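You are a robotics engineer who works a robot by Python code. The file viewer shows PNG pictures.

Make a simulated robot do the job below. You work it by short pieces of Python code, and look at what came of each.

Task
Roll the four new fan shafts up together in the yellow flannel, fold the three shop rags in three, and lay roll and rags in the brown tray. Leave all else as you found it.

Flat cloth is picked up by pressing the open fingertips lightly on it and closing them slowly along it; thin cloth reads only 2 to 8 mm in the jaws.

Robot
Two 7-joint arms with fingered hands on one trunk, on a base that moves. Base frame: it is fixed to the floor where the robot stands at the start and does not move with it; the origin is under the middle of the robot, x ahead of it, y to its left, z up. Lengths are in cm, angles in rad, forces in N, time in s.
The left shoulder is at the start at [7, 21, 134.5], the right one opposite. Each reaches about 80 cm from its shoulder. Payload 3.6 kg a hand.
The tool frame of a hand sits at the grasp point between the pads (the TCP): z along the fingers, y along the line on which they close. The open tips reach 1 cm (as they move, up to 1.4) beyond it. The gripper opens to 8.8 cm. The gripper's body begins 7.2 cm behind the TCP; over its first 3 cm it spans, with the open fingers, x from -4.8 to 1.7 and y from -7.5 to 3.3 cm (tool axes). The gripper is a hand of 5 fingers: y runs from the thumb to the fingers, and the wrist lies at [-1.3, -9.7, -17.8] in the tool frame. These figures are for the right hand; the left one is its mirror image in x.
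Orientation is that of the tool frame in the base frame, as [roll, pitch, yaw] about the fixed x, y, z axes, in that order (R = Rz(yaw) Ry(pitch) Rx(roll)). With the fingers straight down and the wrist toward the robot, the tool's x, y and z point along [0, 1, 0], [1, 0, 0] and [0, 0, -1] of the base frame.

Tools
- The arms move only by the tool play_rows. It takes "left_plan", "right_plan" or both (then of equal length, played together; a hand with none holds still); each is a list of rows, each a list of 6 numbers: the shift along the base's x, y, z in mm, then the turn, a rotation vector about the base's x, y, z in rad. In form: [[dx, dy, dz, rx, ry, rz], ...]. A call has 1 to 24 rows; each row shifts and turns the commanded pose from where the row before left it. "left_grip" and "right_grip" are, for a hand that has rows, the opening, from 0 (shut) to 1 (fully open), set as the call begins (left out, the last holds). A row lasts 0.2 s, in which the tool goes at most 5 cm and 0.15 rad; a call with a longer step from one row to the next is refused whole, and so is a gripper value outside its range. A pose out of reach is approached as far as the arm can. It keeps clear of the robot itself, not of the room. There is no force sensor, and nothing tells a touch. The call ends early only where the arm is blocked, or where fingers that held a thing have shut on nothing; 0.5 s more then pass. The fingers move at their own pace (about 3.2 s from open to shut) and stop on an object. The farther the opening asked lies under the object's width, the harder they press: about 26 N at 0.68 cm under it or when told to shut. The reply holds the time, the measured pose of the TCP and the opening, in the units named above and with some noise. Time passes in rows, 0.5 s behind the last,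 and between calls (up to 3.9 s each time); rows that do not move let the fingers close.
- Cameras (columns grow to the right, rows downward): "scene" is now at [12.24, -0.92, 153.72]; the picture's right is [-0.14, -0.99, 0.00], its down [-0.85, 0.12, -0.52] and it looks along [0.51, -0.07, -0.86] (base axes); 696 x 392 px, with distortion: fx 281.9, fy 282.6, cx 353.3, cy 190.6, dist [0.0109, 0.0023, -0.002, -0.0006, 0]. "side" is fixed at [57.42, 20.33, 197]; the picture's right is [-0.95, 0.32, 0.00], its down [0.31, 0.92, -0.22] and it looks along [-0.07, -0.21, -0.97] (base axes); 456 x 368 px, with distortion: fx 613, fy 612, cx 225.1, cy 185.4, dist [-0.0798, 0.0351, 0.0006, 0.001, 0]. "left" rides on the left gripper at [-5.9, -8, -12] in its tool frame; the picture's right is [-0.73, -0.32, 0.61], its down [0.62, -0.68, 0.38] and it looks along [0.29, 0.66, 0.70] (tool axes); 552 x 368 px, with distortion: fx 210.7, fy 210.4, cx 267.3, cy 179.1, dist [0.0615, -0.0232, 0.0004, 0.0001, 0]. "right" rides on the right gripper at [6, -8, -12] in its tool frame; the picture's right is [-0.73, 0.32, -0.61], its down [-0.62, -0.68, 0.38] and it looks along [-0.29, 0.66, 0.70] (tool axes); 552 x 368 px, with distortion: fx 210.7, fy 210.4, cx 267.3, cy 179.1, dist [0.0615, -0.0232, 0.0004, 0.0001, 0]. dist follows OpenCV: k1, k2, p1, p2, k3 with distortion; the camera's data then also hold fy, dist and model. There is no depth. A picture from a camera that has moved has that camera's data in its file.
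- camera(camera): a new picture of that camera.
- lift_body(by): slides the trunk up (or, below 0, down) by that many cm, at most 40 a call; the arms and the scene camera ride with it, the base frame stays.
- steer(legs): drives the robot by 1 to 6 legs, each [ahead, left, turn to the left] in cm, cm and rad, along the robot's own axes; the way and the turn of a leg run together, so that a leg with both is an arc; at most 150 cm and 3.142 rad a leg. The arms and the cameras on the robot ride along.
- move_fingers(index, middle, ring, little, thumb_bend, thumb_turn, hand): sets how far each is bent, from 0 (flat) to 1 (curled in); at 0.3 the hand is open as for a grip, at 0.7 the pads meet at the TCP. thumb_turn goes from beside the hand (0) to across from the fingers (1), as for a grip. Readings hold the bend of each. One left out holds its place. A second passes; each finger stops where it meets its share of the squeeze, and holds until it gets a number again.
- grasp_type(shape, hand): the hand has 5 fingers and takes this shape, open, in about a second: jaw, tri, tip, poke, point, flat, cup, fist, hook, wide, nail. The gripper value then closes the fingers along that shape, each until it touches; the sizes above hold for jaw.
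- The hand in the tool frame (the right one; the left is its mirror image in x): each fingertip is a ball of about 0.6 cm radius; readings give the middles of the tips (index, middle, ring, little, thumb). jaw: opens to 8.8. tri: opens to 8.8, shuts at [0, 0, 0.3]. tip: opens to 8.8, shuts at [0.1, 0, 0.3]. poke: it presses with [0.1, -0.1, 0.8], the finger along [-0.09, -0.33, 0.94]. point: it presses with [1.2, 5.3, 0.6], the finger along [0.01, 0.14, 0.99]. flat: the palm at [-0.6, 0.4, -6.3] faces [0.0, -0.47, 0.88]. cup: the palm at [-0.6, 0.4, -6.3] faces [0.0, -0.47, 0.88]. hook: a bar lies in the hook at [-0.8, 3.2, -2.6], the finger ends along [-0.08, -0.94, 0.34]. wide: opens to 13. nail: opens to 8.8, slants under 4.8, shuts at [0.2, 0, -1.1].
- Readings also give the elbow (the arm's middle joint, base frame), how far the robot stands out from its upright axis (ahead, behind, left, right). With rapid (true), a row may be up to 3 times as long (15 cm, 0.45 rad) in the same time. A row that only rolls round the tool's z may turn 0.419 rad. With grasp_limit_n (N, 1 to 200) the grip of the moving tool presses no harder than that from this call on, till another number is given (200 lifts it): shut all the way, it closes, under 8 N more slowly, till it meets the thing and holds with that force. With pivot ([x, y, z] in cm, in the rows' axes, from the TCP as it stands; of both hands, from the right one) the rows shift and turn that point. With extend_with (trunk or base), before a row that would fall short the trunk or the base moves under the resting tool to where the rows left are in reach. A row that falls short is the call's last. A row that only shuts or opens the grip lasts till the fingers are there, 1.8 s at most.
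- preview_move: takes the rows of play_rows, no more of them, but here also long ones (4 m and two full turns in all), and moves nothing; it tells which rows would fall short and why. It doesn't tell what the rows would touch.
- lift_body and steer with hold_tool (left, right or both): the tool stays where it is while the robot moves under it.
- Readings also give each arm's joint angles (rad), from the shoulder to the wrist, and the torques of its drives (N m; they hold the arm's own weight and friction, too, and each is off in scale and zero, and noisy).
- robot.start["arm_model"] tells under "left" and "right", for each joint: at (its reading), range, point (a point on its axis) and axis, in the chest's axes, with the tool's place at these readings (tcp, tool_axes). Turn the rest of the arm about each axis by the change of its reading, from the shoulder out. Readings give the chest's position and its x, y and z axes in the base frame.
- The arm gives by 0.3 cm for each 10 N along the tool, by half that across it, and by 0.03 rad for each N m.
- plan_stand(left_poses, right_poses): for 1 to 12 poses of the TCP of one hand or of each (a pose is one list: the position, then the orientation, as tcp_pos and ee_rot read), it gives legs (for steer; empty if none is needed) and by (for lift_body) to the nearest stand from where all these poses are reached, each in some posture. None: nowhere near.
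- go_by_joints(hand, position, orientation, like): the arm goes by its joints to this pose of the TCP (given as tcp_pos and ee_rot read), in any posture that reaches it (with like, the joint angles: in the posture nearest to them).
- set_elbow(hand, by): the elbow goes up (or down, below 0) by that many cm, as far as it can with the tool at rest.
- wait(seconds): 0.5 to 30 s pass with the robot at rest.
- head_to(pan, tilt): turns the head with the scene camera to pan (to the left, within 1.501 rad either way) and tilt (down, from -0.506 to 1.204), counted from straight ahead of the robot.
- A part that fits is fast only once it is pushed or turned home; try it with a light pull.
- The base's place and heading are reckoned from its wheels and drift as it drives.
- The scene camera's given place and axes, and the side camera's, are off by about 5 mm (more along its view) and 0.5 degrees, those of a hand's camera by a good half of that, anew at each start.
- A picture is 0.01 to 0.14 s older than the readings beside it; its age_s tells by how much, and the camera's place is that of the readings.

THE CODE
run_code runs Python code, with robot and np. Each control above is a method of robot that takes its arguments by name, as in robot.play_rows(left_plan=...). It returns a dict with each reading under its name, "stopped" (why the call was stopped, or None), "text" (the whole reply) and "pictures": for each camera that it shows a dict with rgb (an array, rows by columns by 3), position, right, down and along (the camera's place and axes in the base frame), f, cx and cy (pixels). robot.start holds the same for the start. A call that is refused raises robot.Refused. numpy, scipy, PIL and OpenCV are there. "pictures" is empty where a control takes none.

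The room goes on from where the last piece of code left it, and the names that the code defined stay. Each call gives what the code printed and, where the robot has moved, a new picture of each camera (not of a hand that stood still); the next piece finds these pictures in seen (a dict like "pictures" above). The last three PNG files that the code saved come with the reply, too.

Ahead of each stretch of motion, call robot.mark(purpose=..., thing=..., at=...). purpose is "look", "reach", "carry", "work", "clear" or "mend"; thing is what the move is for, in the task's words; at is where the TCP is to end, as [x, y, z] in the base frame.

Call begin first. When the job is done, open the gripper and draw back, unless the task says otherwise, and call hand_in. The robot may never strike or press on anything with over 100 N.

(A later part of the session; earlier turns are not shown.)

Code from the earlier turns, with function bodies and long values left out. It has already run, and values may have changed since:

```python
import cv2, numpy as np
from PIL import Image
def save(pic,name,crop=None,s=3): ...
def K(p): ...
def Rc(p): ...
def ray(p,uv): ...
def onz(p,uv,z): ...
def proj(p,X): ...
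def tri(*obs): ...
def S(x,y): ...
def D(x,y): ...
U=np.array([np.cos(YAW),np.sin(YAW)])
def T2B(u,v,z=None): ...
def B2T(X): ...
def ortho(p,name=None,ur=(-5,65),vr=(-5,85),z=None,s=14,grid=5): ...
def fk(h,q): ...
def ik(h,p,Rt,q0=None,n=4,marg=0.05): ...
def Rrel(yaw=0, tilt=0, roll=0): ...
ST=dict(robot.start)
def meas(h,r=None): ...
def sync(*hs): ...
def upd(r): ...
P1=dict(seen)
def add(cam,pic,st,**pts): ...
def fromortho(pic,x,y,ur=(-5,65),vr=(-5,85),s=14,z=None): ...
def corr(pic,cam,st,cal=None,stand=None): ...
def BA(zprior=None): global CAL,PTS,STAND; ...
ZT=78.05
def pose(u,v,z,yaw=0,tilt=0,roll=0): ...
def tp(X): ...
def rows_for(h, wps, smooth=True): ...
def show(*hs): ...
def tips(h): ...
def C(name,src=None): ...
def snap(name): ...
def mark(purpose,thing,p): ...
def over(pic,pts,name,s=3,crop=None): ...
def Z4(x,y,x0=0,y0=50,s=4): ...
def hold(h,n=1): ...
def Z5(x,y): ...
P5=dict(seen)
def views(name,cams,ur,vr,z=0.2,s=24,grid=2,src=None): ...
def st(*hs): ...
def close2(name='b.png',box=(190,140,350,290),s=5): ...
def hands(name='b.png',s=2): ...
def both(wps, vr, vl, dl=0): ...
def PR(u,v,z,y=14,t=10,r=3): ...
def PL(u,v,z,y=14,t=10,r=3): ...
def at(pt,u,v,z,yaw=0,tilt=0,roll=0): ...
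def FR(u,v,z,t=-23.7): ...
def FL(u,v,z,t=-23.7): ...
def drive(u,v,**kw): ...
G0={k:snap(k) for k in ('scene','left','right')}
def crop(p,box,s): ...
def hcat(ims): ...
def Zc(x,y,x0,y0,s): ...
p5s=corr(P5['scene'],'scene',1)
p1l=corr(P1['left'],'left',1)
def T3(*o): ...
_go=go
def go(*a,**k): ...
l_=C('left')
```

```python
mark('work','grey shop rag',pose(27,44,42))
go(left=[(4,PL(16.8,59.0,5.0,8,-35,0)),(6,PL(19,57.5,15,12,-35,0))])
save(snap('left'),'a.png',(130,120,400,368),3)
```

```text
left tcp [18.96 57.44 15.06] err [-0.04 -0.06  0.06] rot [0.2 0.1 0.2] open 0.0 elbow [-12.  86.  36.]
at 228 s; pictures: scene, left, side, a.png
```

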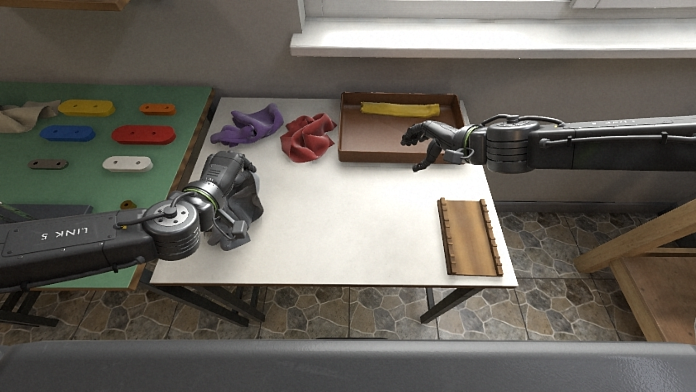

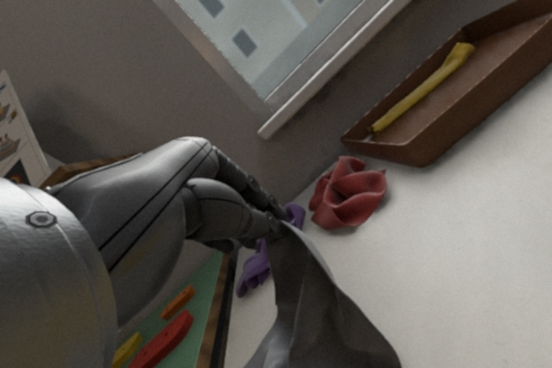

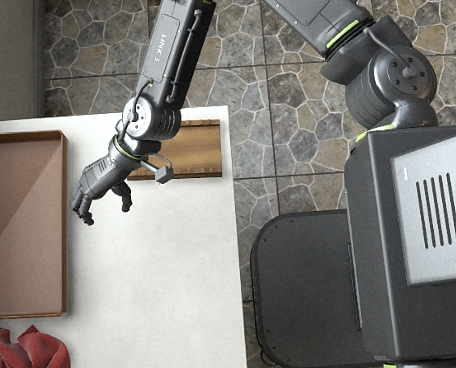

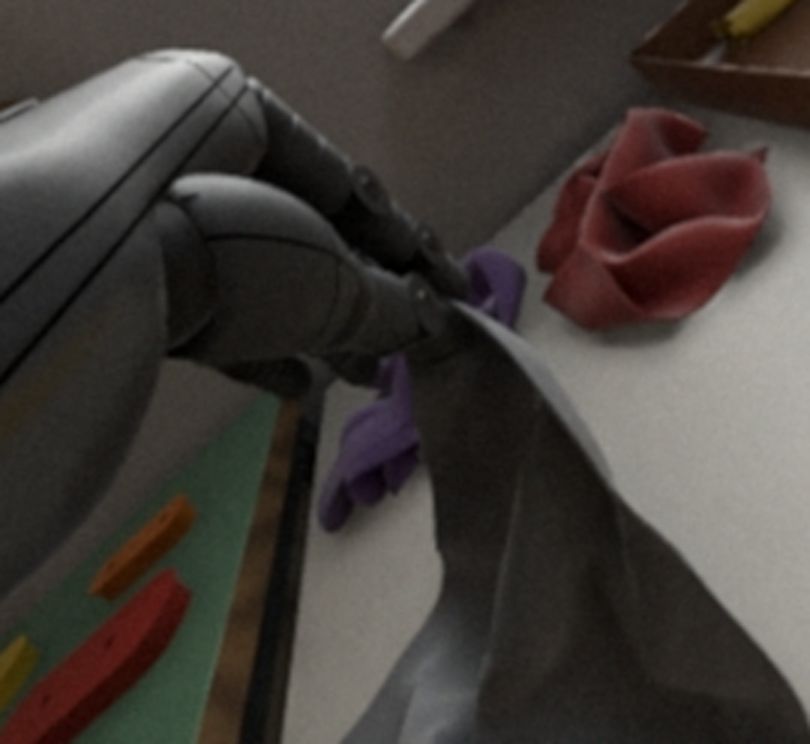

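```python
w=dict(left=[(8,PL(23,53,32,20,-44,0)),(8,PL(27,46,45,28,-50,0))],right=[(16,PR(24,15,20,0,0,85))])
go(**w,preview=True)
go(**w)
upd(robot.wait(seconds=1.0))
H={k:snap(k) for k in ('scene','right','side')}
save(H['scene'],'a.png',(150,0,450,260),4);save(H['right'],'b.png',None,2)
```

```text
every row is in reach
left fingertips at the last pose, as now bent (base frame): [[80.6, 15.9, 123.1], [81.7, 17.0, 123.0], [82.2, 18.4, 123.1], [82.5, 19.9, 123.8], [80.8, 16.8, 122.5]]
right fingertips at the last pose, as now bent (base frame): [[73.0, -13.1, 98.5], [72.9, -13.2, 97.1], [72.8, -13.6, 95.7], [72.8, -14.7, 94.6], [67.0, -11.6, 97.9]]
left tcp [27.06 45.82 45.1 ] err [ 0.06 -0.18  0.1 ] rot [-0.  -0.1  0.2] open 0.0 elbow [-3. 82. 44.]
right tcp [23.97 14.9  20.06] err [-0.03 -0.1   0.06] rot [ 0.1  0.  -0. ] open 4.79 elbow [ -8. -12.  38.]
at 234 s; pictures: scene, right, left, side, a.png, b.png
```

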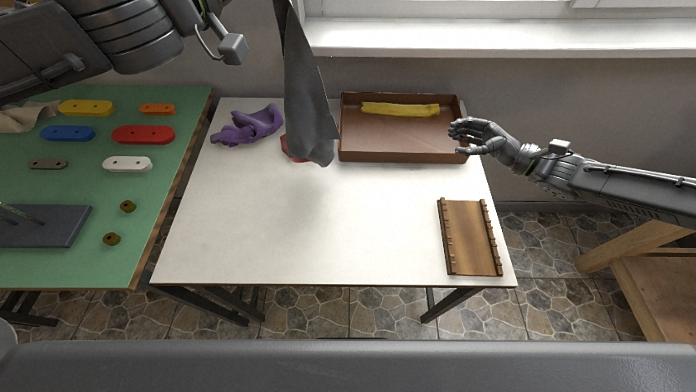

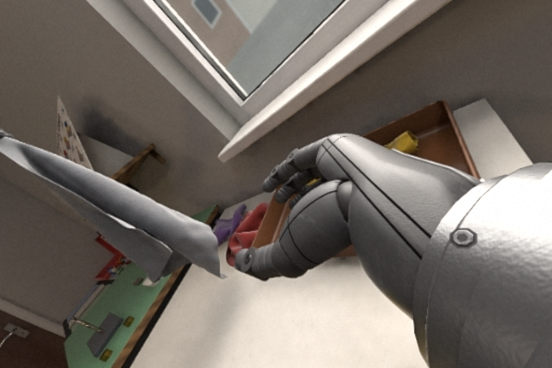

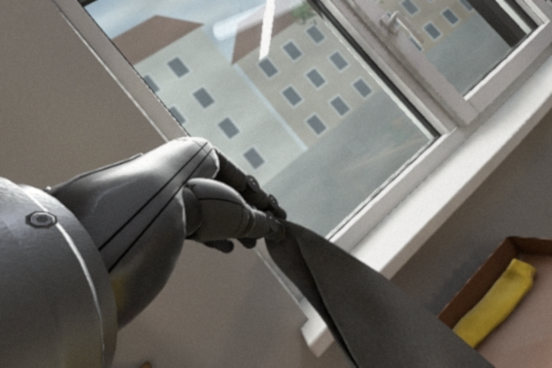

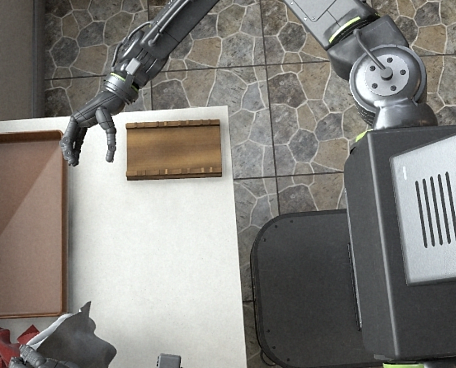

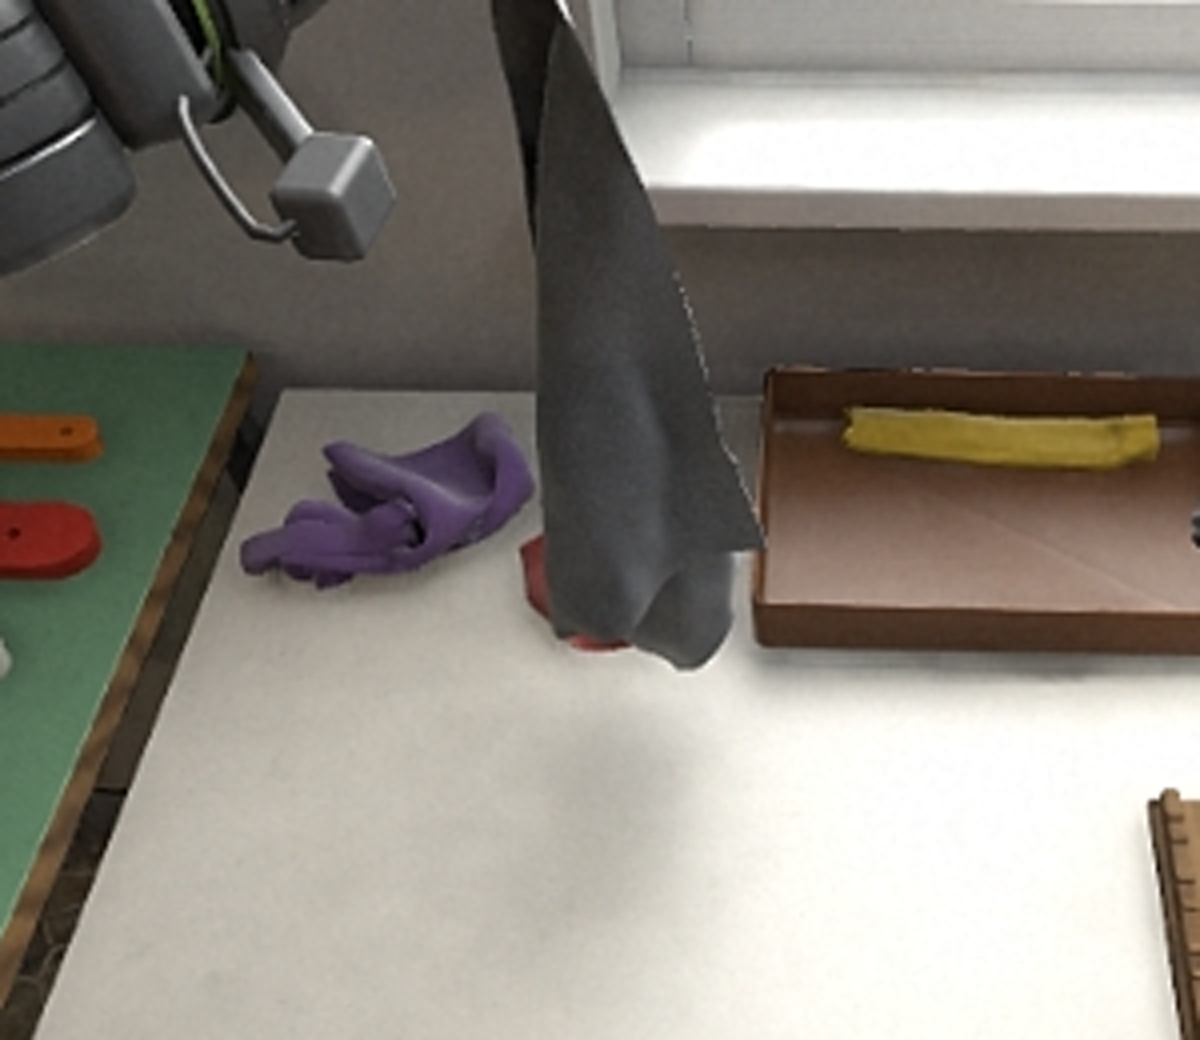

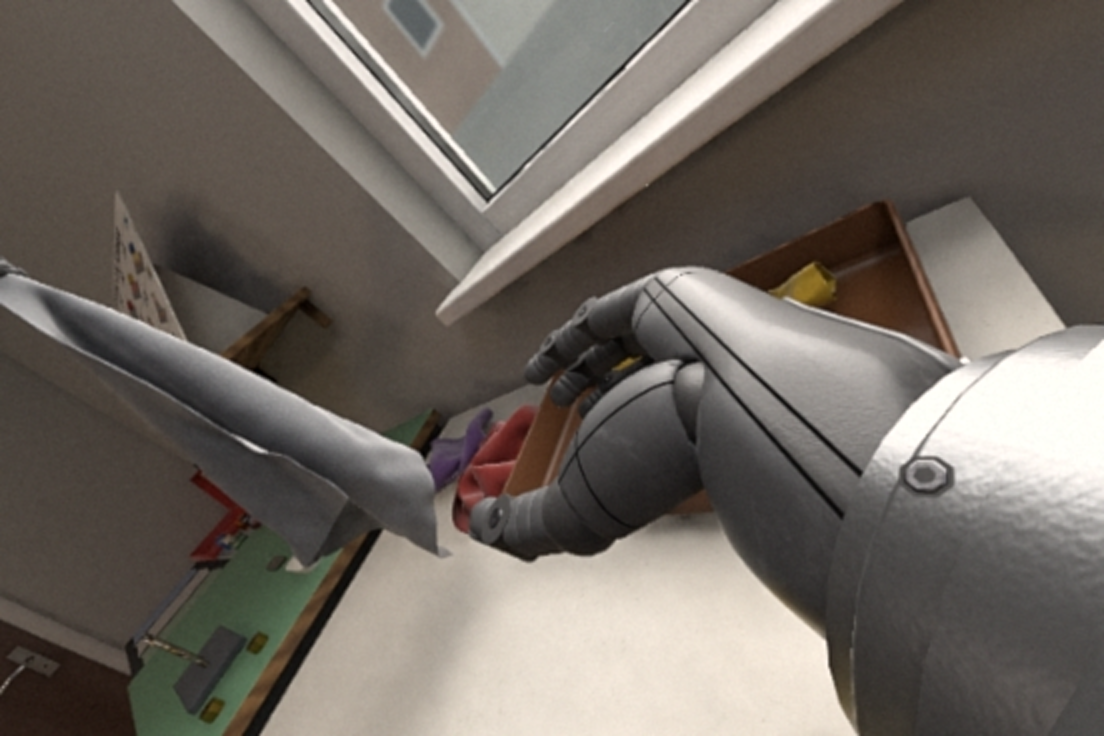

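```python
H={k:C(k) for k in ('scene','right','side')}
Image.fromarray(hcat([crop(H['side'],(30,285,140,368),7),crop(H['right'],(110,190,240,300),6)])).save('a.png')
c=T3((H['scene'],Zc(766,547,150,0,4)),(H['side'],(91,301)),(H['right'],Zc(349,497,0,0,2)))
print(np.linalg.norm(c-tp(meas('left')[0])))
print([tp(onz(H['right'],Zc(450,555,0,0,2),ZT+z)) for z in (6,8,10,12,14)])
```

```text
[25.34 38.47 18.58] [0.29, 0.51, 0.28]
27.572683946253772
[array([27.48, 42.97,  6.  ]), array([26.39, 39.26,  8.  ]), array([25.3 , 35.54, 10.  ]), array([24.21, 31.82, 12.  ]), array([23.12, 28.11, 14.  ])]
at 234 s; pictures: a.png
```

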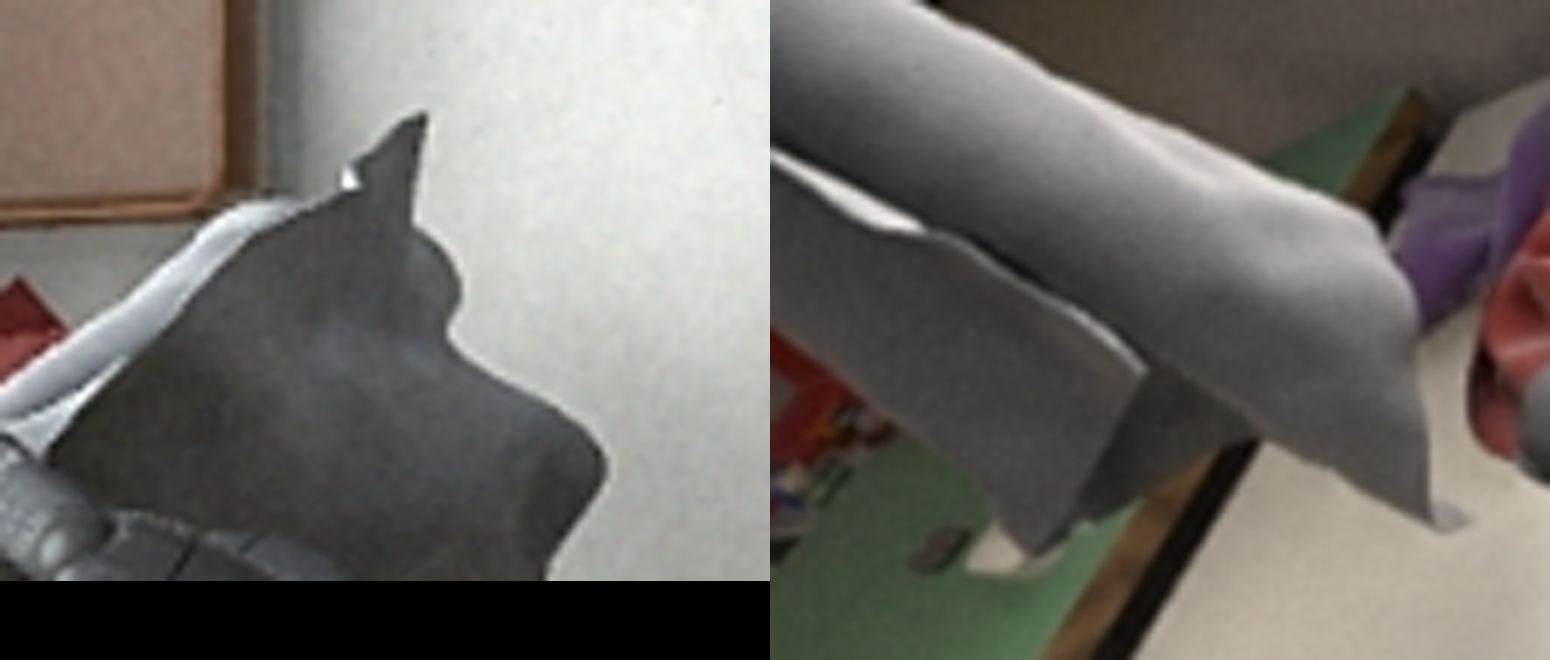

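```python
go(right=[(9,PR(25.5,35.5,19.7,0,0,85))])
H2={k:snap(k) for k in ('scene','right','side')}
over(H2['right'],[T2B(c[0],c[1],ZT+c[2])],'a.png',3,(50,60,350,368))
Image.fromarray(hcat([crop(H2['side'],(30,255,140,368),6),crop(H2['scene'],(280,70,400,180),6)])).save('b.png')
```

```text
right tcp [25.53 35.47 19.69] err [ 0.03 -0.03 -0.01] rot [0.  0.  0.1] open 4.79 elbow [-3. -4. 26.]
at 239 s; pictures: scene, right, side, a.png, b.png
```

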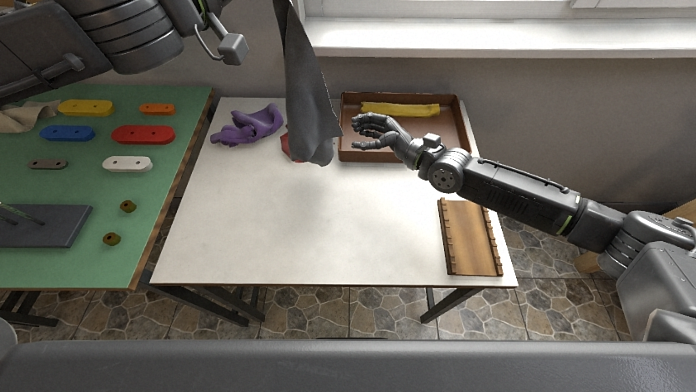

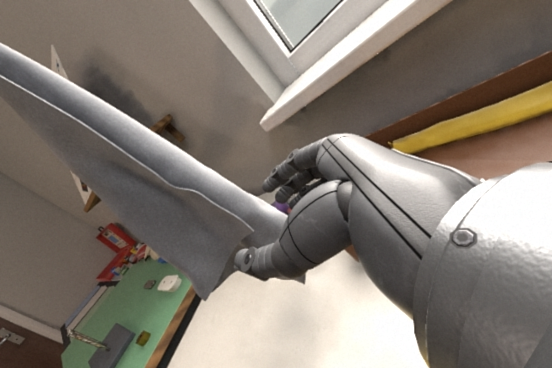

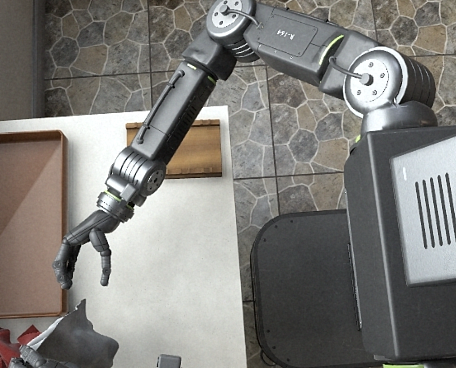

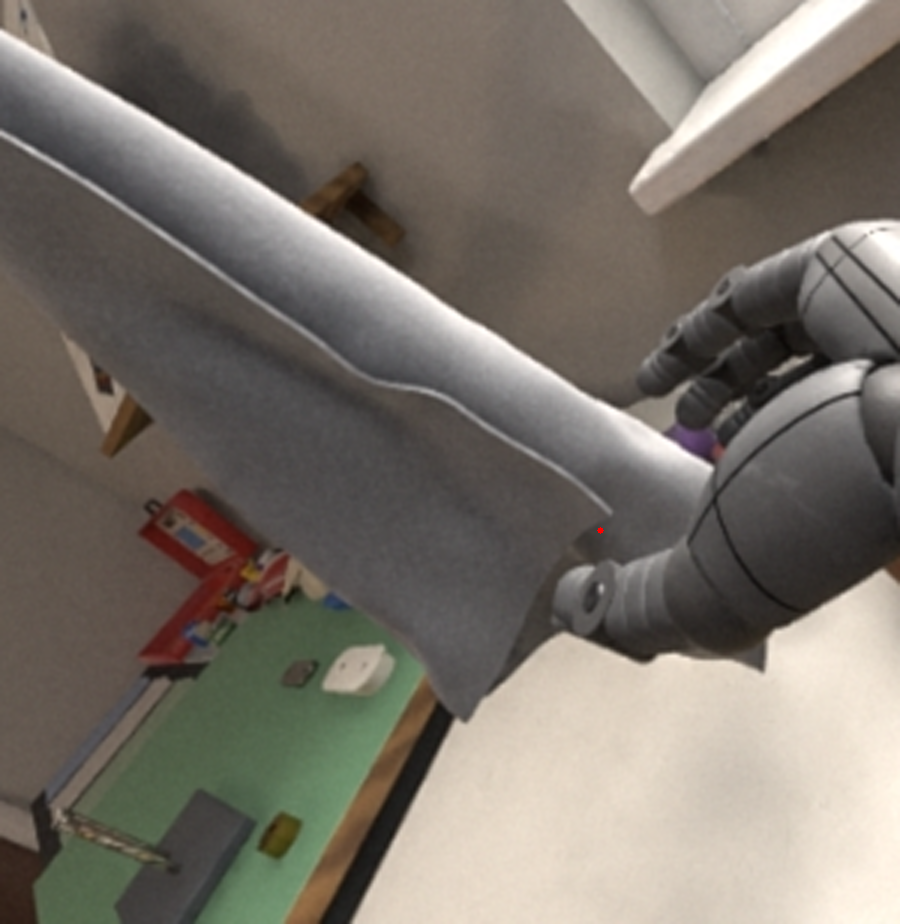

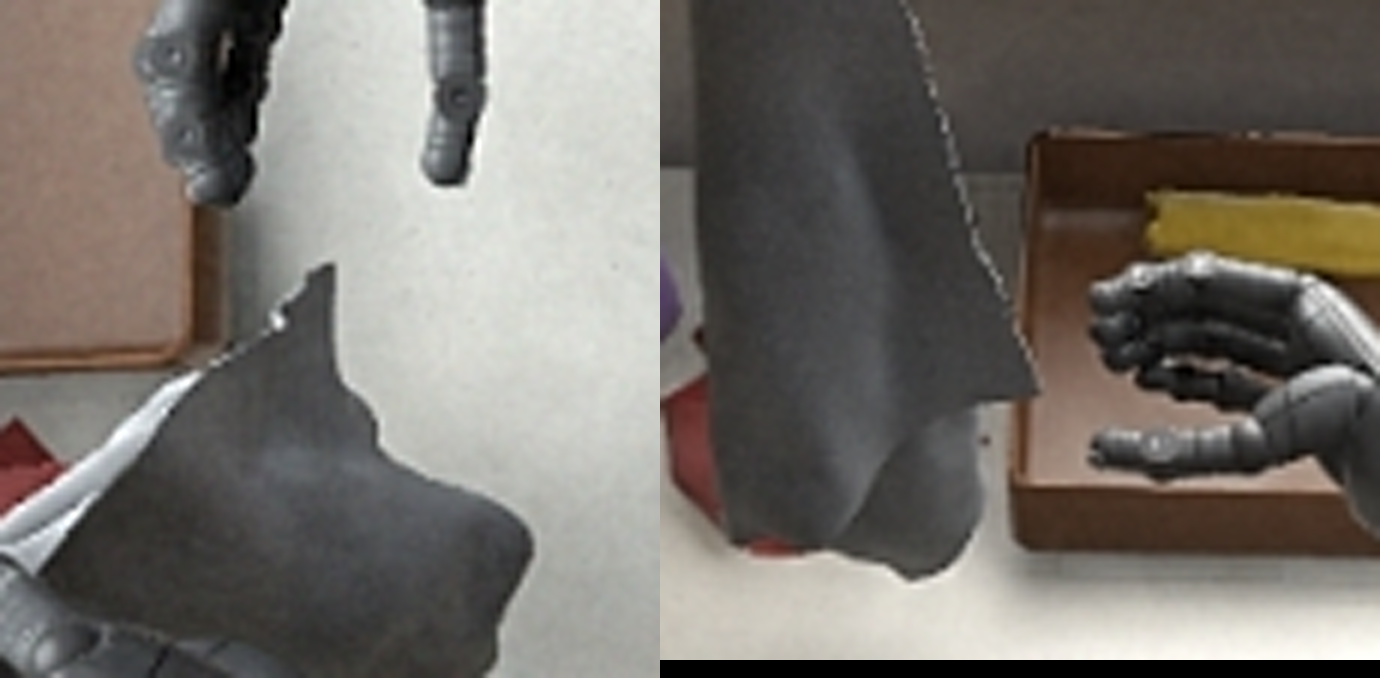

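```python
c=T3((H2['scene'],Zc(1041-660,392,280,70,6)),(H2['side'],Zc(332,262,30,255,6)),(H2['right'],Zc(612,512,50,60,3)))
go(right=[(5,PR(c[0]+.2,c[1]+1.7,c[2]+1.0,0,0,85))])
go(right=hold('right',8),rg=0,grasp_limit_n=7)
st('right')
H2={k:snap(k) for k in ('scene','right','side')}
save(H2['right'],'a.png',(150,100,350,300),4)
Image.fromarray(hcat([crop(H2['side'],(30,255,140,368),6),crop(H2['scene'],(280,70,400,180),6)])).save('b.png')
```

```text
[25.86 38.09 18.72] [0.15, 0.13, 0.06]
right tcp [26.11 39.77 19.73] err [ 0.05 -0.02  0.01] rot [0.  0.  0.1] open 4.79 elbow [-4.  1. 21.]
right tcp [26.13 39.75 19.71] err [ 0.07 -0.04 -0.01] rot [ 0.  0. -0.] open 0.0 elbow [-4.  1. 21.]
right tips [[26.51, 40.15, 20.29], [26.19, 40.05, 18.68], [25.98, 39.71, 17.28], [26.27, 38.3, 16.26], [25.58, 40.15, 19.7]] tq [9.83, 1.23, 5.9, 4.56, 0.11, 0.72, -0.01]
at 245 s; pictures: scene, right, side, a.png, b.png
```

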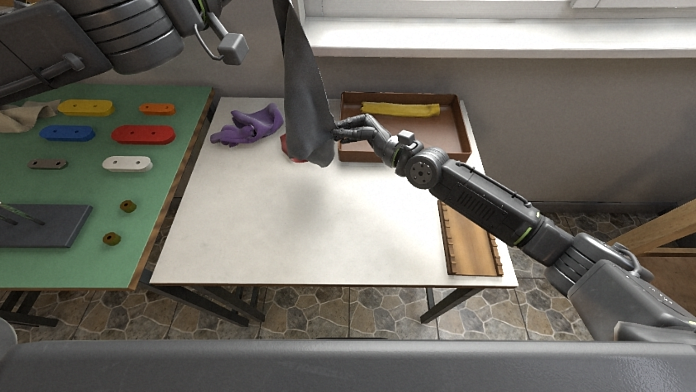

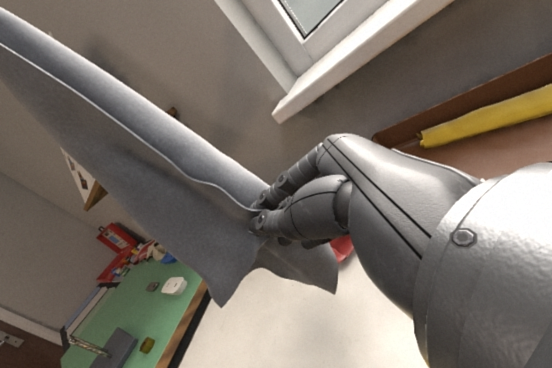

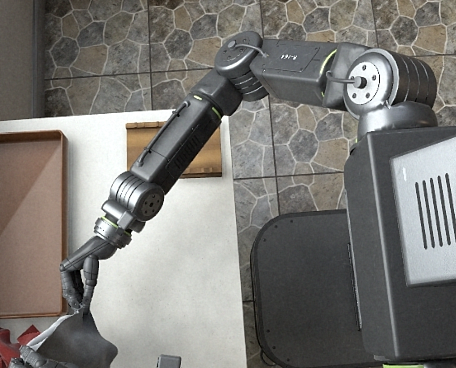

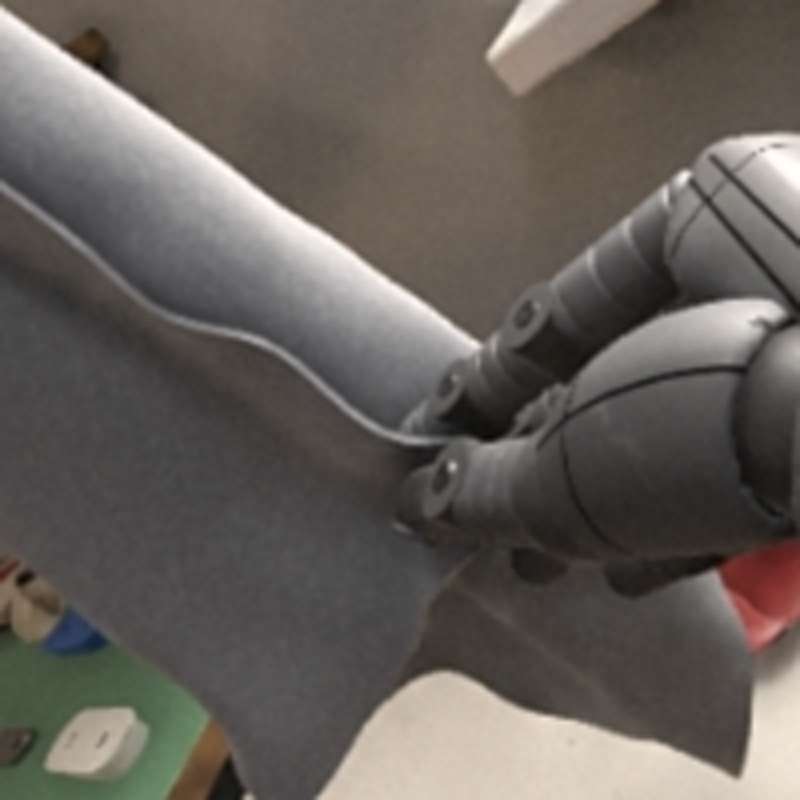

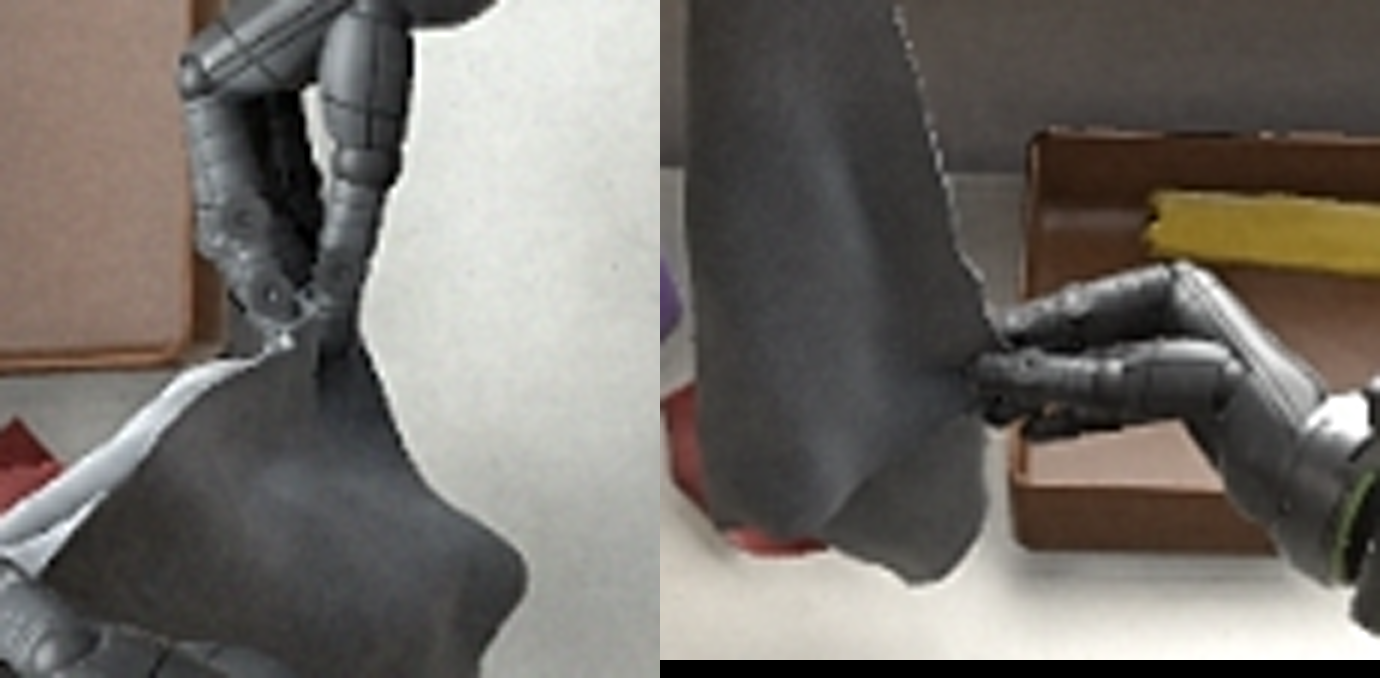

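```python
def pair(cu,cv,cz,ang,d):
    a=np.radians(ang);dv=np.cos(a)*d/2;dz=np.sin(a)*d/2
    return (cu,cv+dv,cz+dz),(cu,cv-dv,cz-dz)
Lw=[];Rw=[]
for n,cv,cz,ang,d,lo,ro in [(5,40.5,34,58,25.2,(24,-48,2),(2,-8,68)),(5,35.5,36,32,25.0,(18,-44,6),(5,-22,45)),(7,29,38,0,25.4,(10,-40,10),(10,-40,10))]:
    a,b=pair(27,cv,cz,ang,d);Lw.append((n,PL(*a,*lo)));Rw.append((n,PR(*b,*ro)))
go(left=Lw,right=Rw,preview=True)
go(left=Lw,right=Rw)
H2={k:snap(k) for k in ('scene','right','side','left')}
save(H2['scene'],'a.png',(230,0,570,230),3.5)
```

```text
every row is in reach
left fingertips at the last pose, as now bent (base frame): [[79.7, 11.7, 116.1], [80.5, 13.1, 115.8], [80.7, 14.5, 115.8], [80.9, 16.0, 116.5], [79.5, 12.6, 115.5]]
right fingertips at the last pose, as now bent (base frame): [[73.7, -11.5, 116.1], [73.5, -13.1, 115.6], [73.2, -14.5, 115.6], [72.6, -15.8, 116.5], [73.0, -12.1, 115.5]]
left tcp [26.99 41.69 38.05] err [-0.01 -0.01  0.05] rot [ 0.3 -0.2  0.3] open 0.0 elbow [ 2. 77. 43.]
right tcp [27.05 16.21 38.04] err [ 0.05 -0.09  0.04] rot [ 0.2 -0.1  0.2] open 0.0 elbow [ -9. -12.  36.]
at 250 s; pictures: scene, right, left, side, a.png
```

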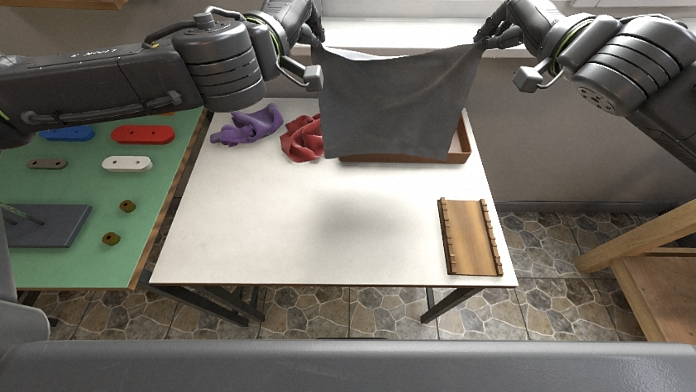

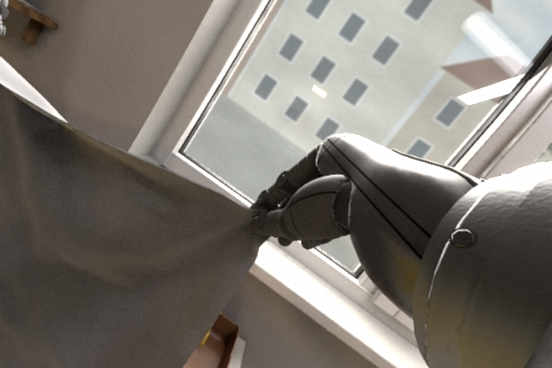

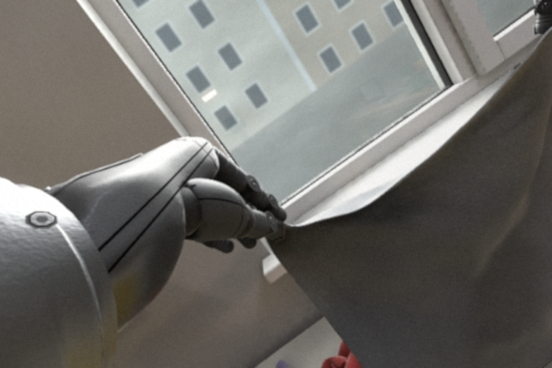

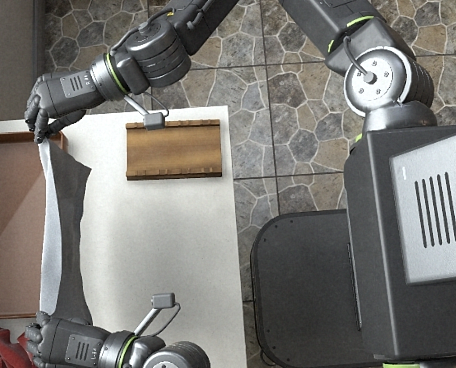

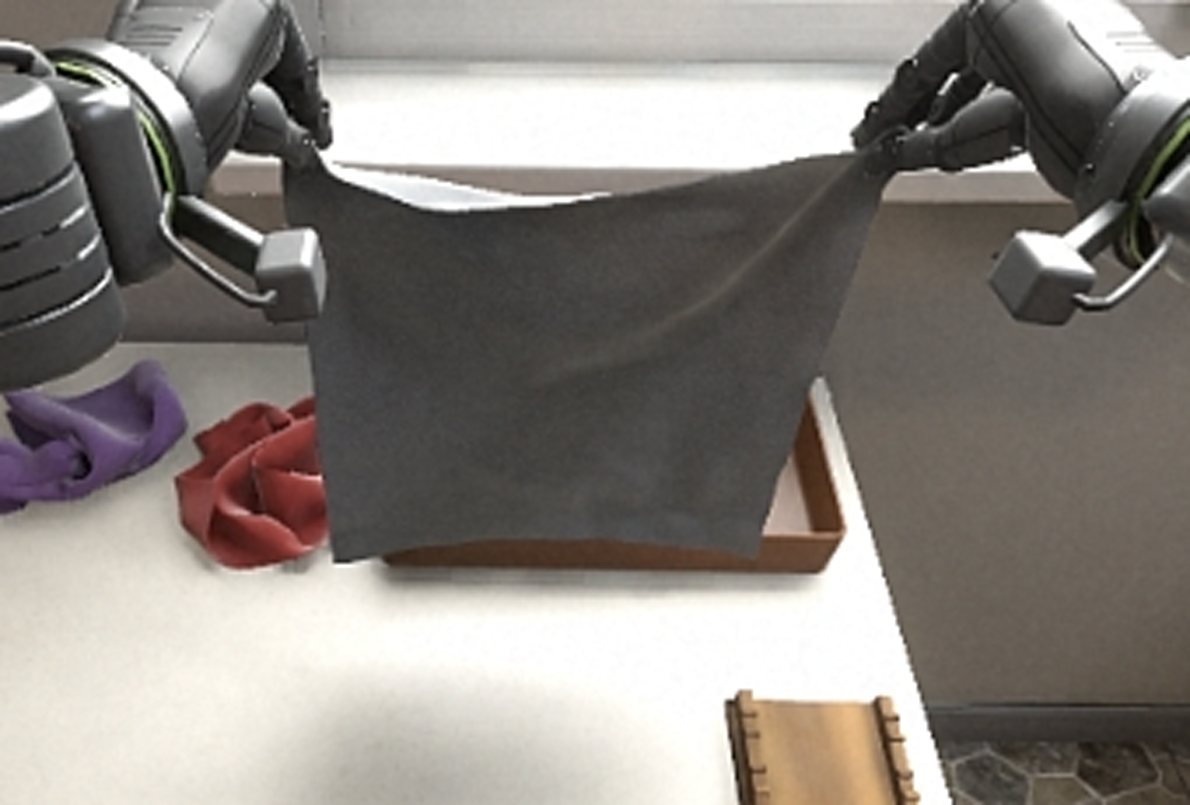

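```python
Image.fromarray(crop(C('side'),(20,120,120,345),4)).save('a.png')
br=T3((H2['scene'],Zc(757,557,230,0,3.5)),(H2['side'],(91,168.5)))
def onu(p,uv,u):
    o,d=ray(p,uv);t=(u-B2T(o)[0])/(d[:2]@U);return tp(o+d*t)
for u in (24,25,26,27): print(u,onu(H2['scene'],Zc(334,563,230,0,3.5),u),onu(H2['scene'],Zc(757,557,230,0,3.5),u),onu(H2['scene'],Zc(560,538,230,0,3.5),u))
print(onu(H2['scene'],Zc(440,212,230,0,3.5),25.5),onu(H2['scene'],Zc(600,197,230,0,3.5),26.5));st()
```

```text
[25.83 14.29 10.92] [0.17, 0.17]
24 [24.   42.08 12.49] [24.   15.07 13.18] [24.   27.83 15.03]
25 [25.   42.24 11.23] [25.   14.54 11.94] [25.   27.63 13.83]
26 [26.   42.4   9.97] [26.   14.02 10.7 ] [26.   27.43 12.63]
27 [27.   42.55  8.71] [27.   13.49  9.46] [27.   27.22 11.44]
[25.5  35.49 35.79] [26.5 28.2 35.9]
left tips [[27.25, 40.99, 37.96], [27.76, 42.5, 37.68], [27.57, 43.89, 37.66], [27.31, 45.44, 38.42], [26.84, 41.75, 37.39]] tq [10.02, 0.0, 6.06, -0.26, -0.62, 0.25, -0.05]
right tips [[27.37, 16.94, 38.1], [27.61, 15.38, 37.65], [27.72, 13.94, 37.49], [27.48, 12.52, 38.51], [26.86, 16.27, 37.39]] tq [7.93, 4.4, 6.79, 1.14, -0.36, 0.53, -0.02]
at 250 s; pictures: a.png
```

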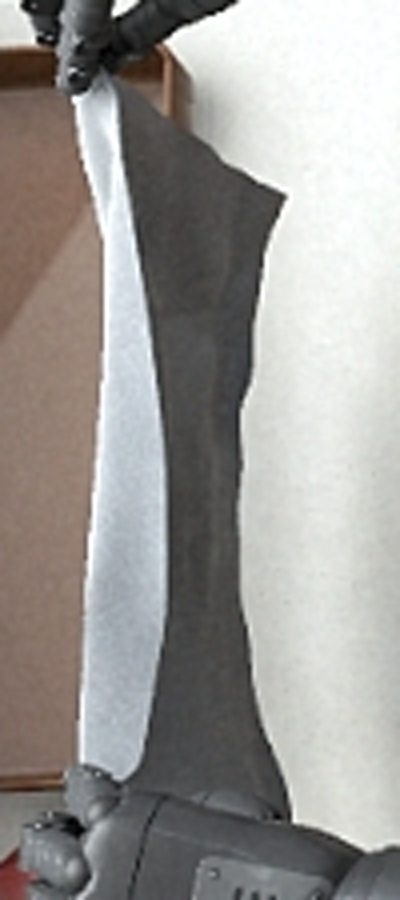

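```python
s_=H['scene'];print('rim',[tp(onz(s_,Zc(x,y,150,0,4),ZT+5.2)) for x,y in [(757,602),(771,371)]])
ortho(H['scene'],'a.png',(28,62),(0,45),ZT+5.2,s=20,grid=2)
```

```text
rim [array([33.36, 39.54,  5.2 ]), array([56.43, 39.09,  5.2 ])]
at 250 s; pictures: a.png
```

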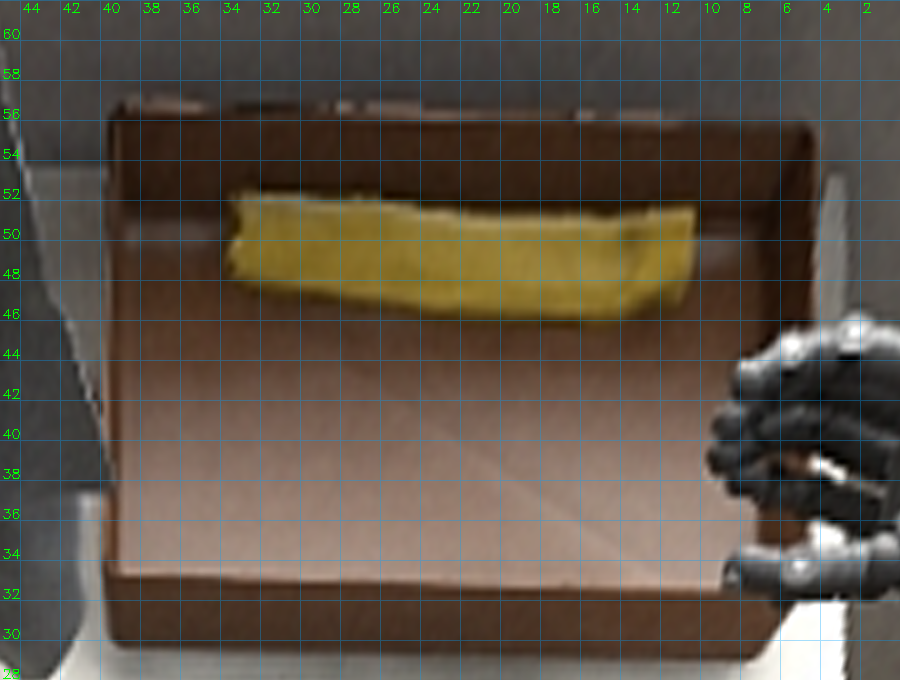

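```python
def two(wps,vl=35.1,vr=8.9,dz=0.5,du=0.0):
    # wps: (n,u,z,yaw,tilt,roll)
    return dict(left=[(n,PL(u+du,vl,z+dz/2,y,t,r)) for n,u,z,y,t,r in wps],right=[(n,PR(u,vr,z-dz/2,y,t,r)) for n,u,z,y,t,r in wps])
mark('work','grey shop rag',pose(38.8,8.9,2.8))
w=two([(17,48.8,38,10,-45,0)]);go(**w,preview=True);go(**w)
upd(robot.lift_body(by=-8.5));sync();show()
H3={k:snap(k) for k in ('scene','right','side','left')}
save(H3['scene'],'a.png',(270,0,530,180),4)
```

```text
every row is in reach
left fingertips at the last pose, as now bent (base frame): [[99.2, -0.2, 116.3], [99.9, 1.3, 116.2], [99.9, 2.7, 116.3], [99.8, 4.2, 117.2], [99.0, 0.7, 115.8]]
right fingertips at the last pose, as now bent (base frame): [[93.0, -24.3, 115.8], [92.6, -25.9, 115.5], [92.1, -27.2, 115.6], [91.4, -28.4, 116.7], [92.3, -24.8, 115.2]]
left tcp [48.8  34.97 38.32] err [-0.   -0.13  0.07] rot [ 0.1  0.1 -0. ] open 0.0 elbow [10. 61. 43.]
right tcp [48.88  8.78 37.73] err [ 0.08 -0.12 -0.02] rot [0.2 0.  0.4] open 0.0 elbow [ 2. -4. 36.]
left tcp [48.83 34.97 29.95] err [0. 0. 0.] rot [0. 0. 0.] open 0.0 elbow [10. 61. 35.]
right tcp [48.9   8.75 29.36] err [0. 0. 0.] rot [0. 0. 0.] open 0.0 elbow [ 3. -4. 28.]
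at 257 s; pictures: scene, right, left, side, a.png
```

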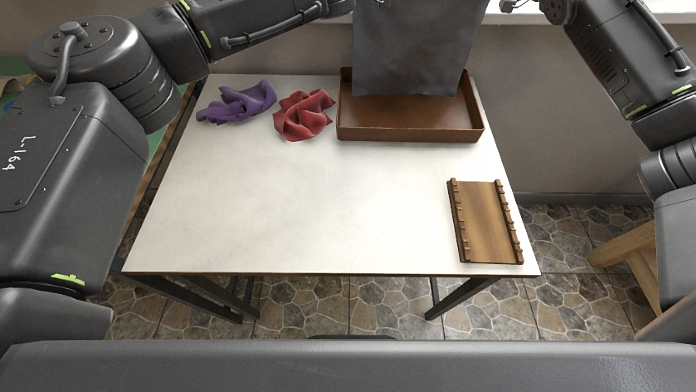

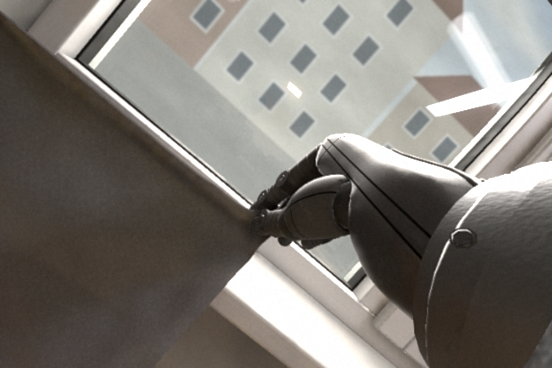

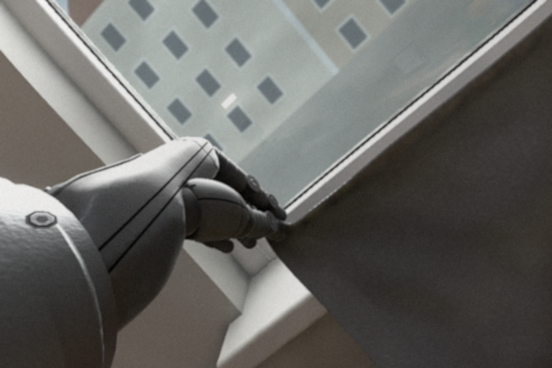

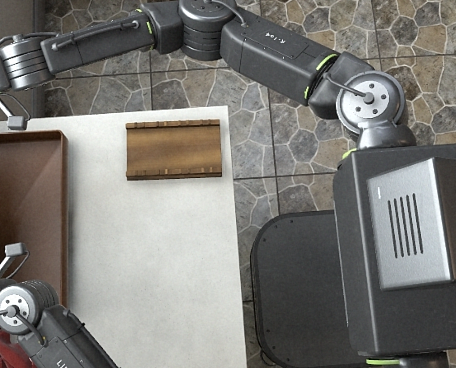

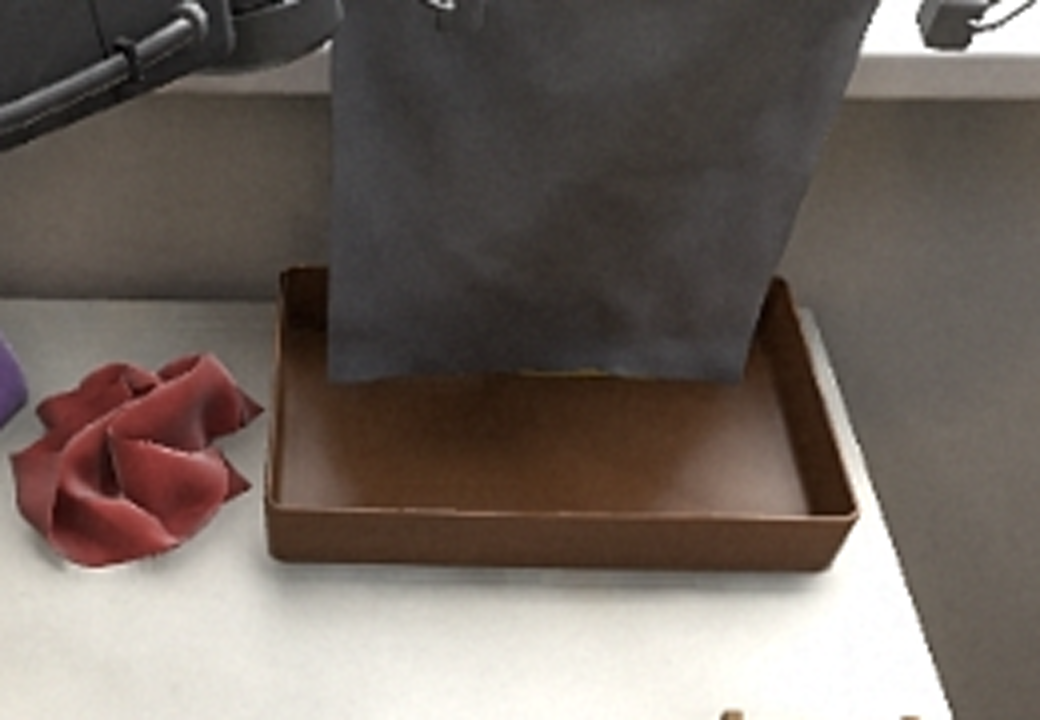

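```python
print([onu(H3['scene'],Zc(x,y,270,0,4),u) for x,y,u in [(329,382,48),(743,385,48),(530,371,49.3)]])
w=two([(4,47.3,27.8,10,-44,0),(4,44.3,26.3,10,-41,0),(9,37.9,19.0,10,-33,0)]);go(**w)
H3={k:snap(k) for k in ('scene','side')}
Image.fromarray(hcat([crop(H3['scene'],(300,0,530,160),4),crop(H3['side'],(0,110,100,330),3)])).save('a.png')
```

```text
[array([48.  , 36.08,  2.38]), array([48.  ,  7.59,  2.17]), array([49.3 , 22.14,  2.28])]
left tcp [37.89 35.14 19.11] err [-0.01  0.04 -0.14] rot [ 0.2 -0.   0.1] open 0.0 elbow [ 8. 66. 31.]
right tcp [37.83  8.94 18.69] err [-0.07  0.04 -0.06] rot [-0.2 -0.4 -0.3] open 0.0 elbow [-5. -9. 24.]
at 261 s; pictures: scene, right, left, side, a.png
```

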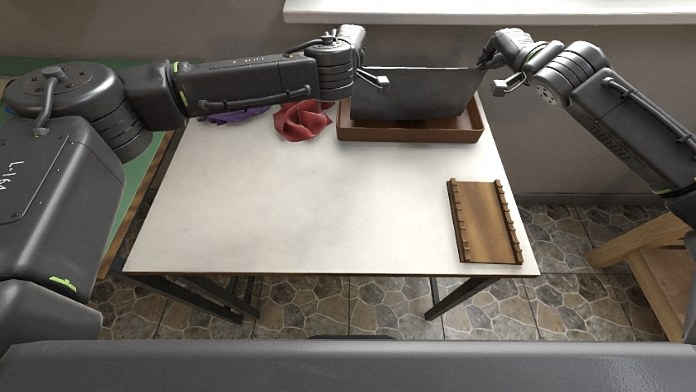

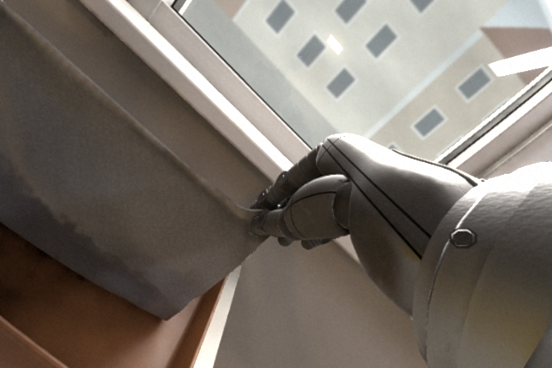

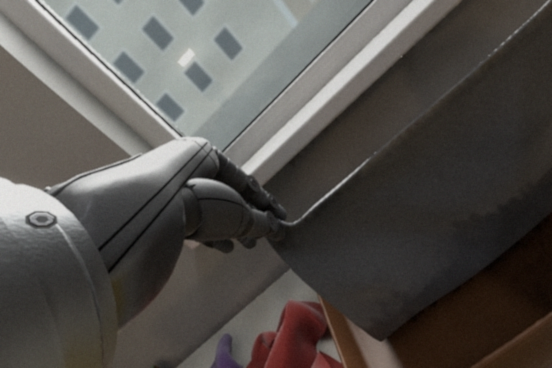

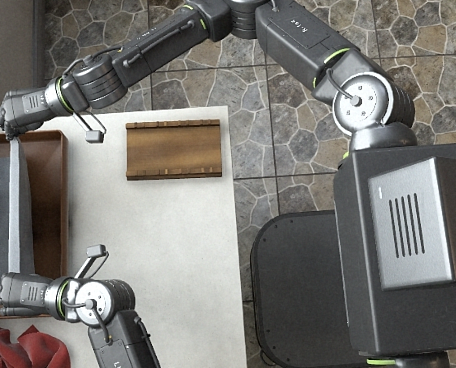

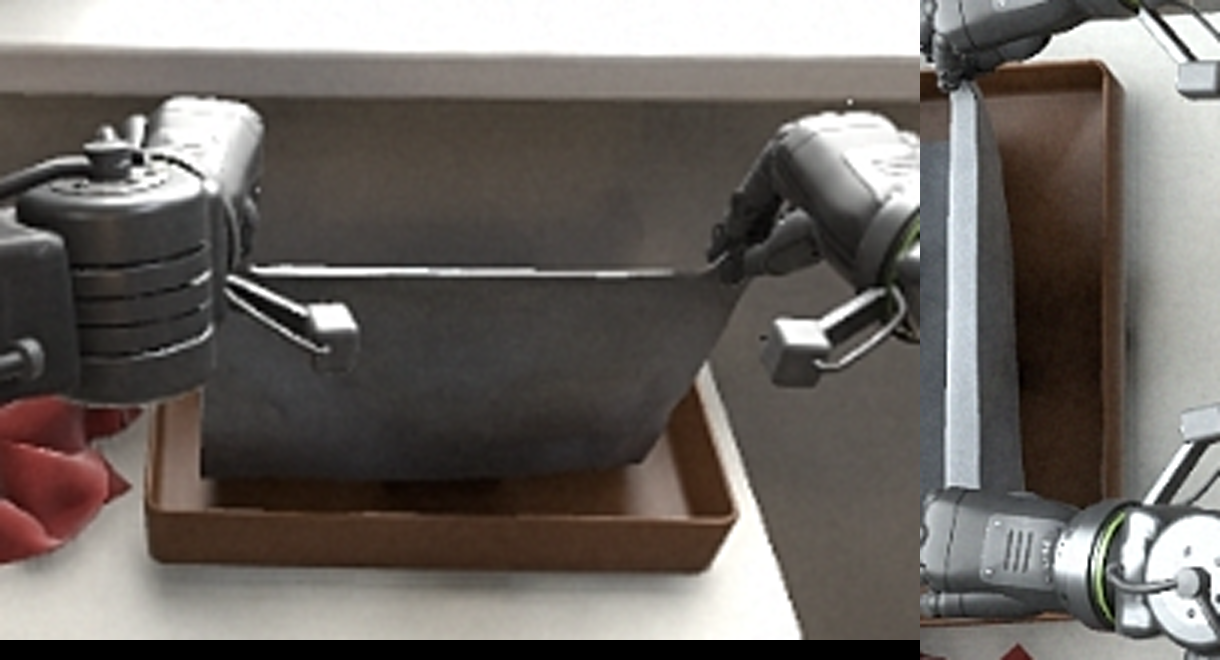

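```python
print([tp(onz(H3['scene'],Zc(x,y,300,0,4),ZT+1.3)) for x,y in [(203,478),(450,480),(645,463)]])
print(tp(onz(C('right'),(165,321),ZT+1.3)),tp(onz(C('left'),(381,340),ZT+1.3)))
T3((H3['scene'],Zc(645,463,300,0,4)),(C('right'),(165,321)));T3((H3['scene'],Zc(203,478,300,0,4)),(C('left'),(381,340)))
im=ortho(H3['side'],None,(32,49),(2,42),ZT+.6,s=24,grid=2)
Image.fromarray(np.clip(im.astype(float)*1.6,0,255).astype(np.uint8)).save('a.png')
```

```text
[array([40.05, 36.47,  1.3 ]), array([39.91, 20.21,  1.3 ]), array([41.49,  7.06,  1.3 ])]
[41.52  7.42  1.3 ] [40.12 36.78  1.3 ]
[40.84  7.52  2.03] [0.13, 0.13]
[39.72 36.57  1.72] [0.13, 0.13]
at 261 s; pictures: a.png
```

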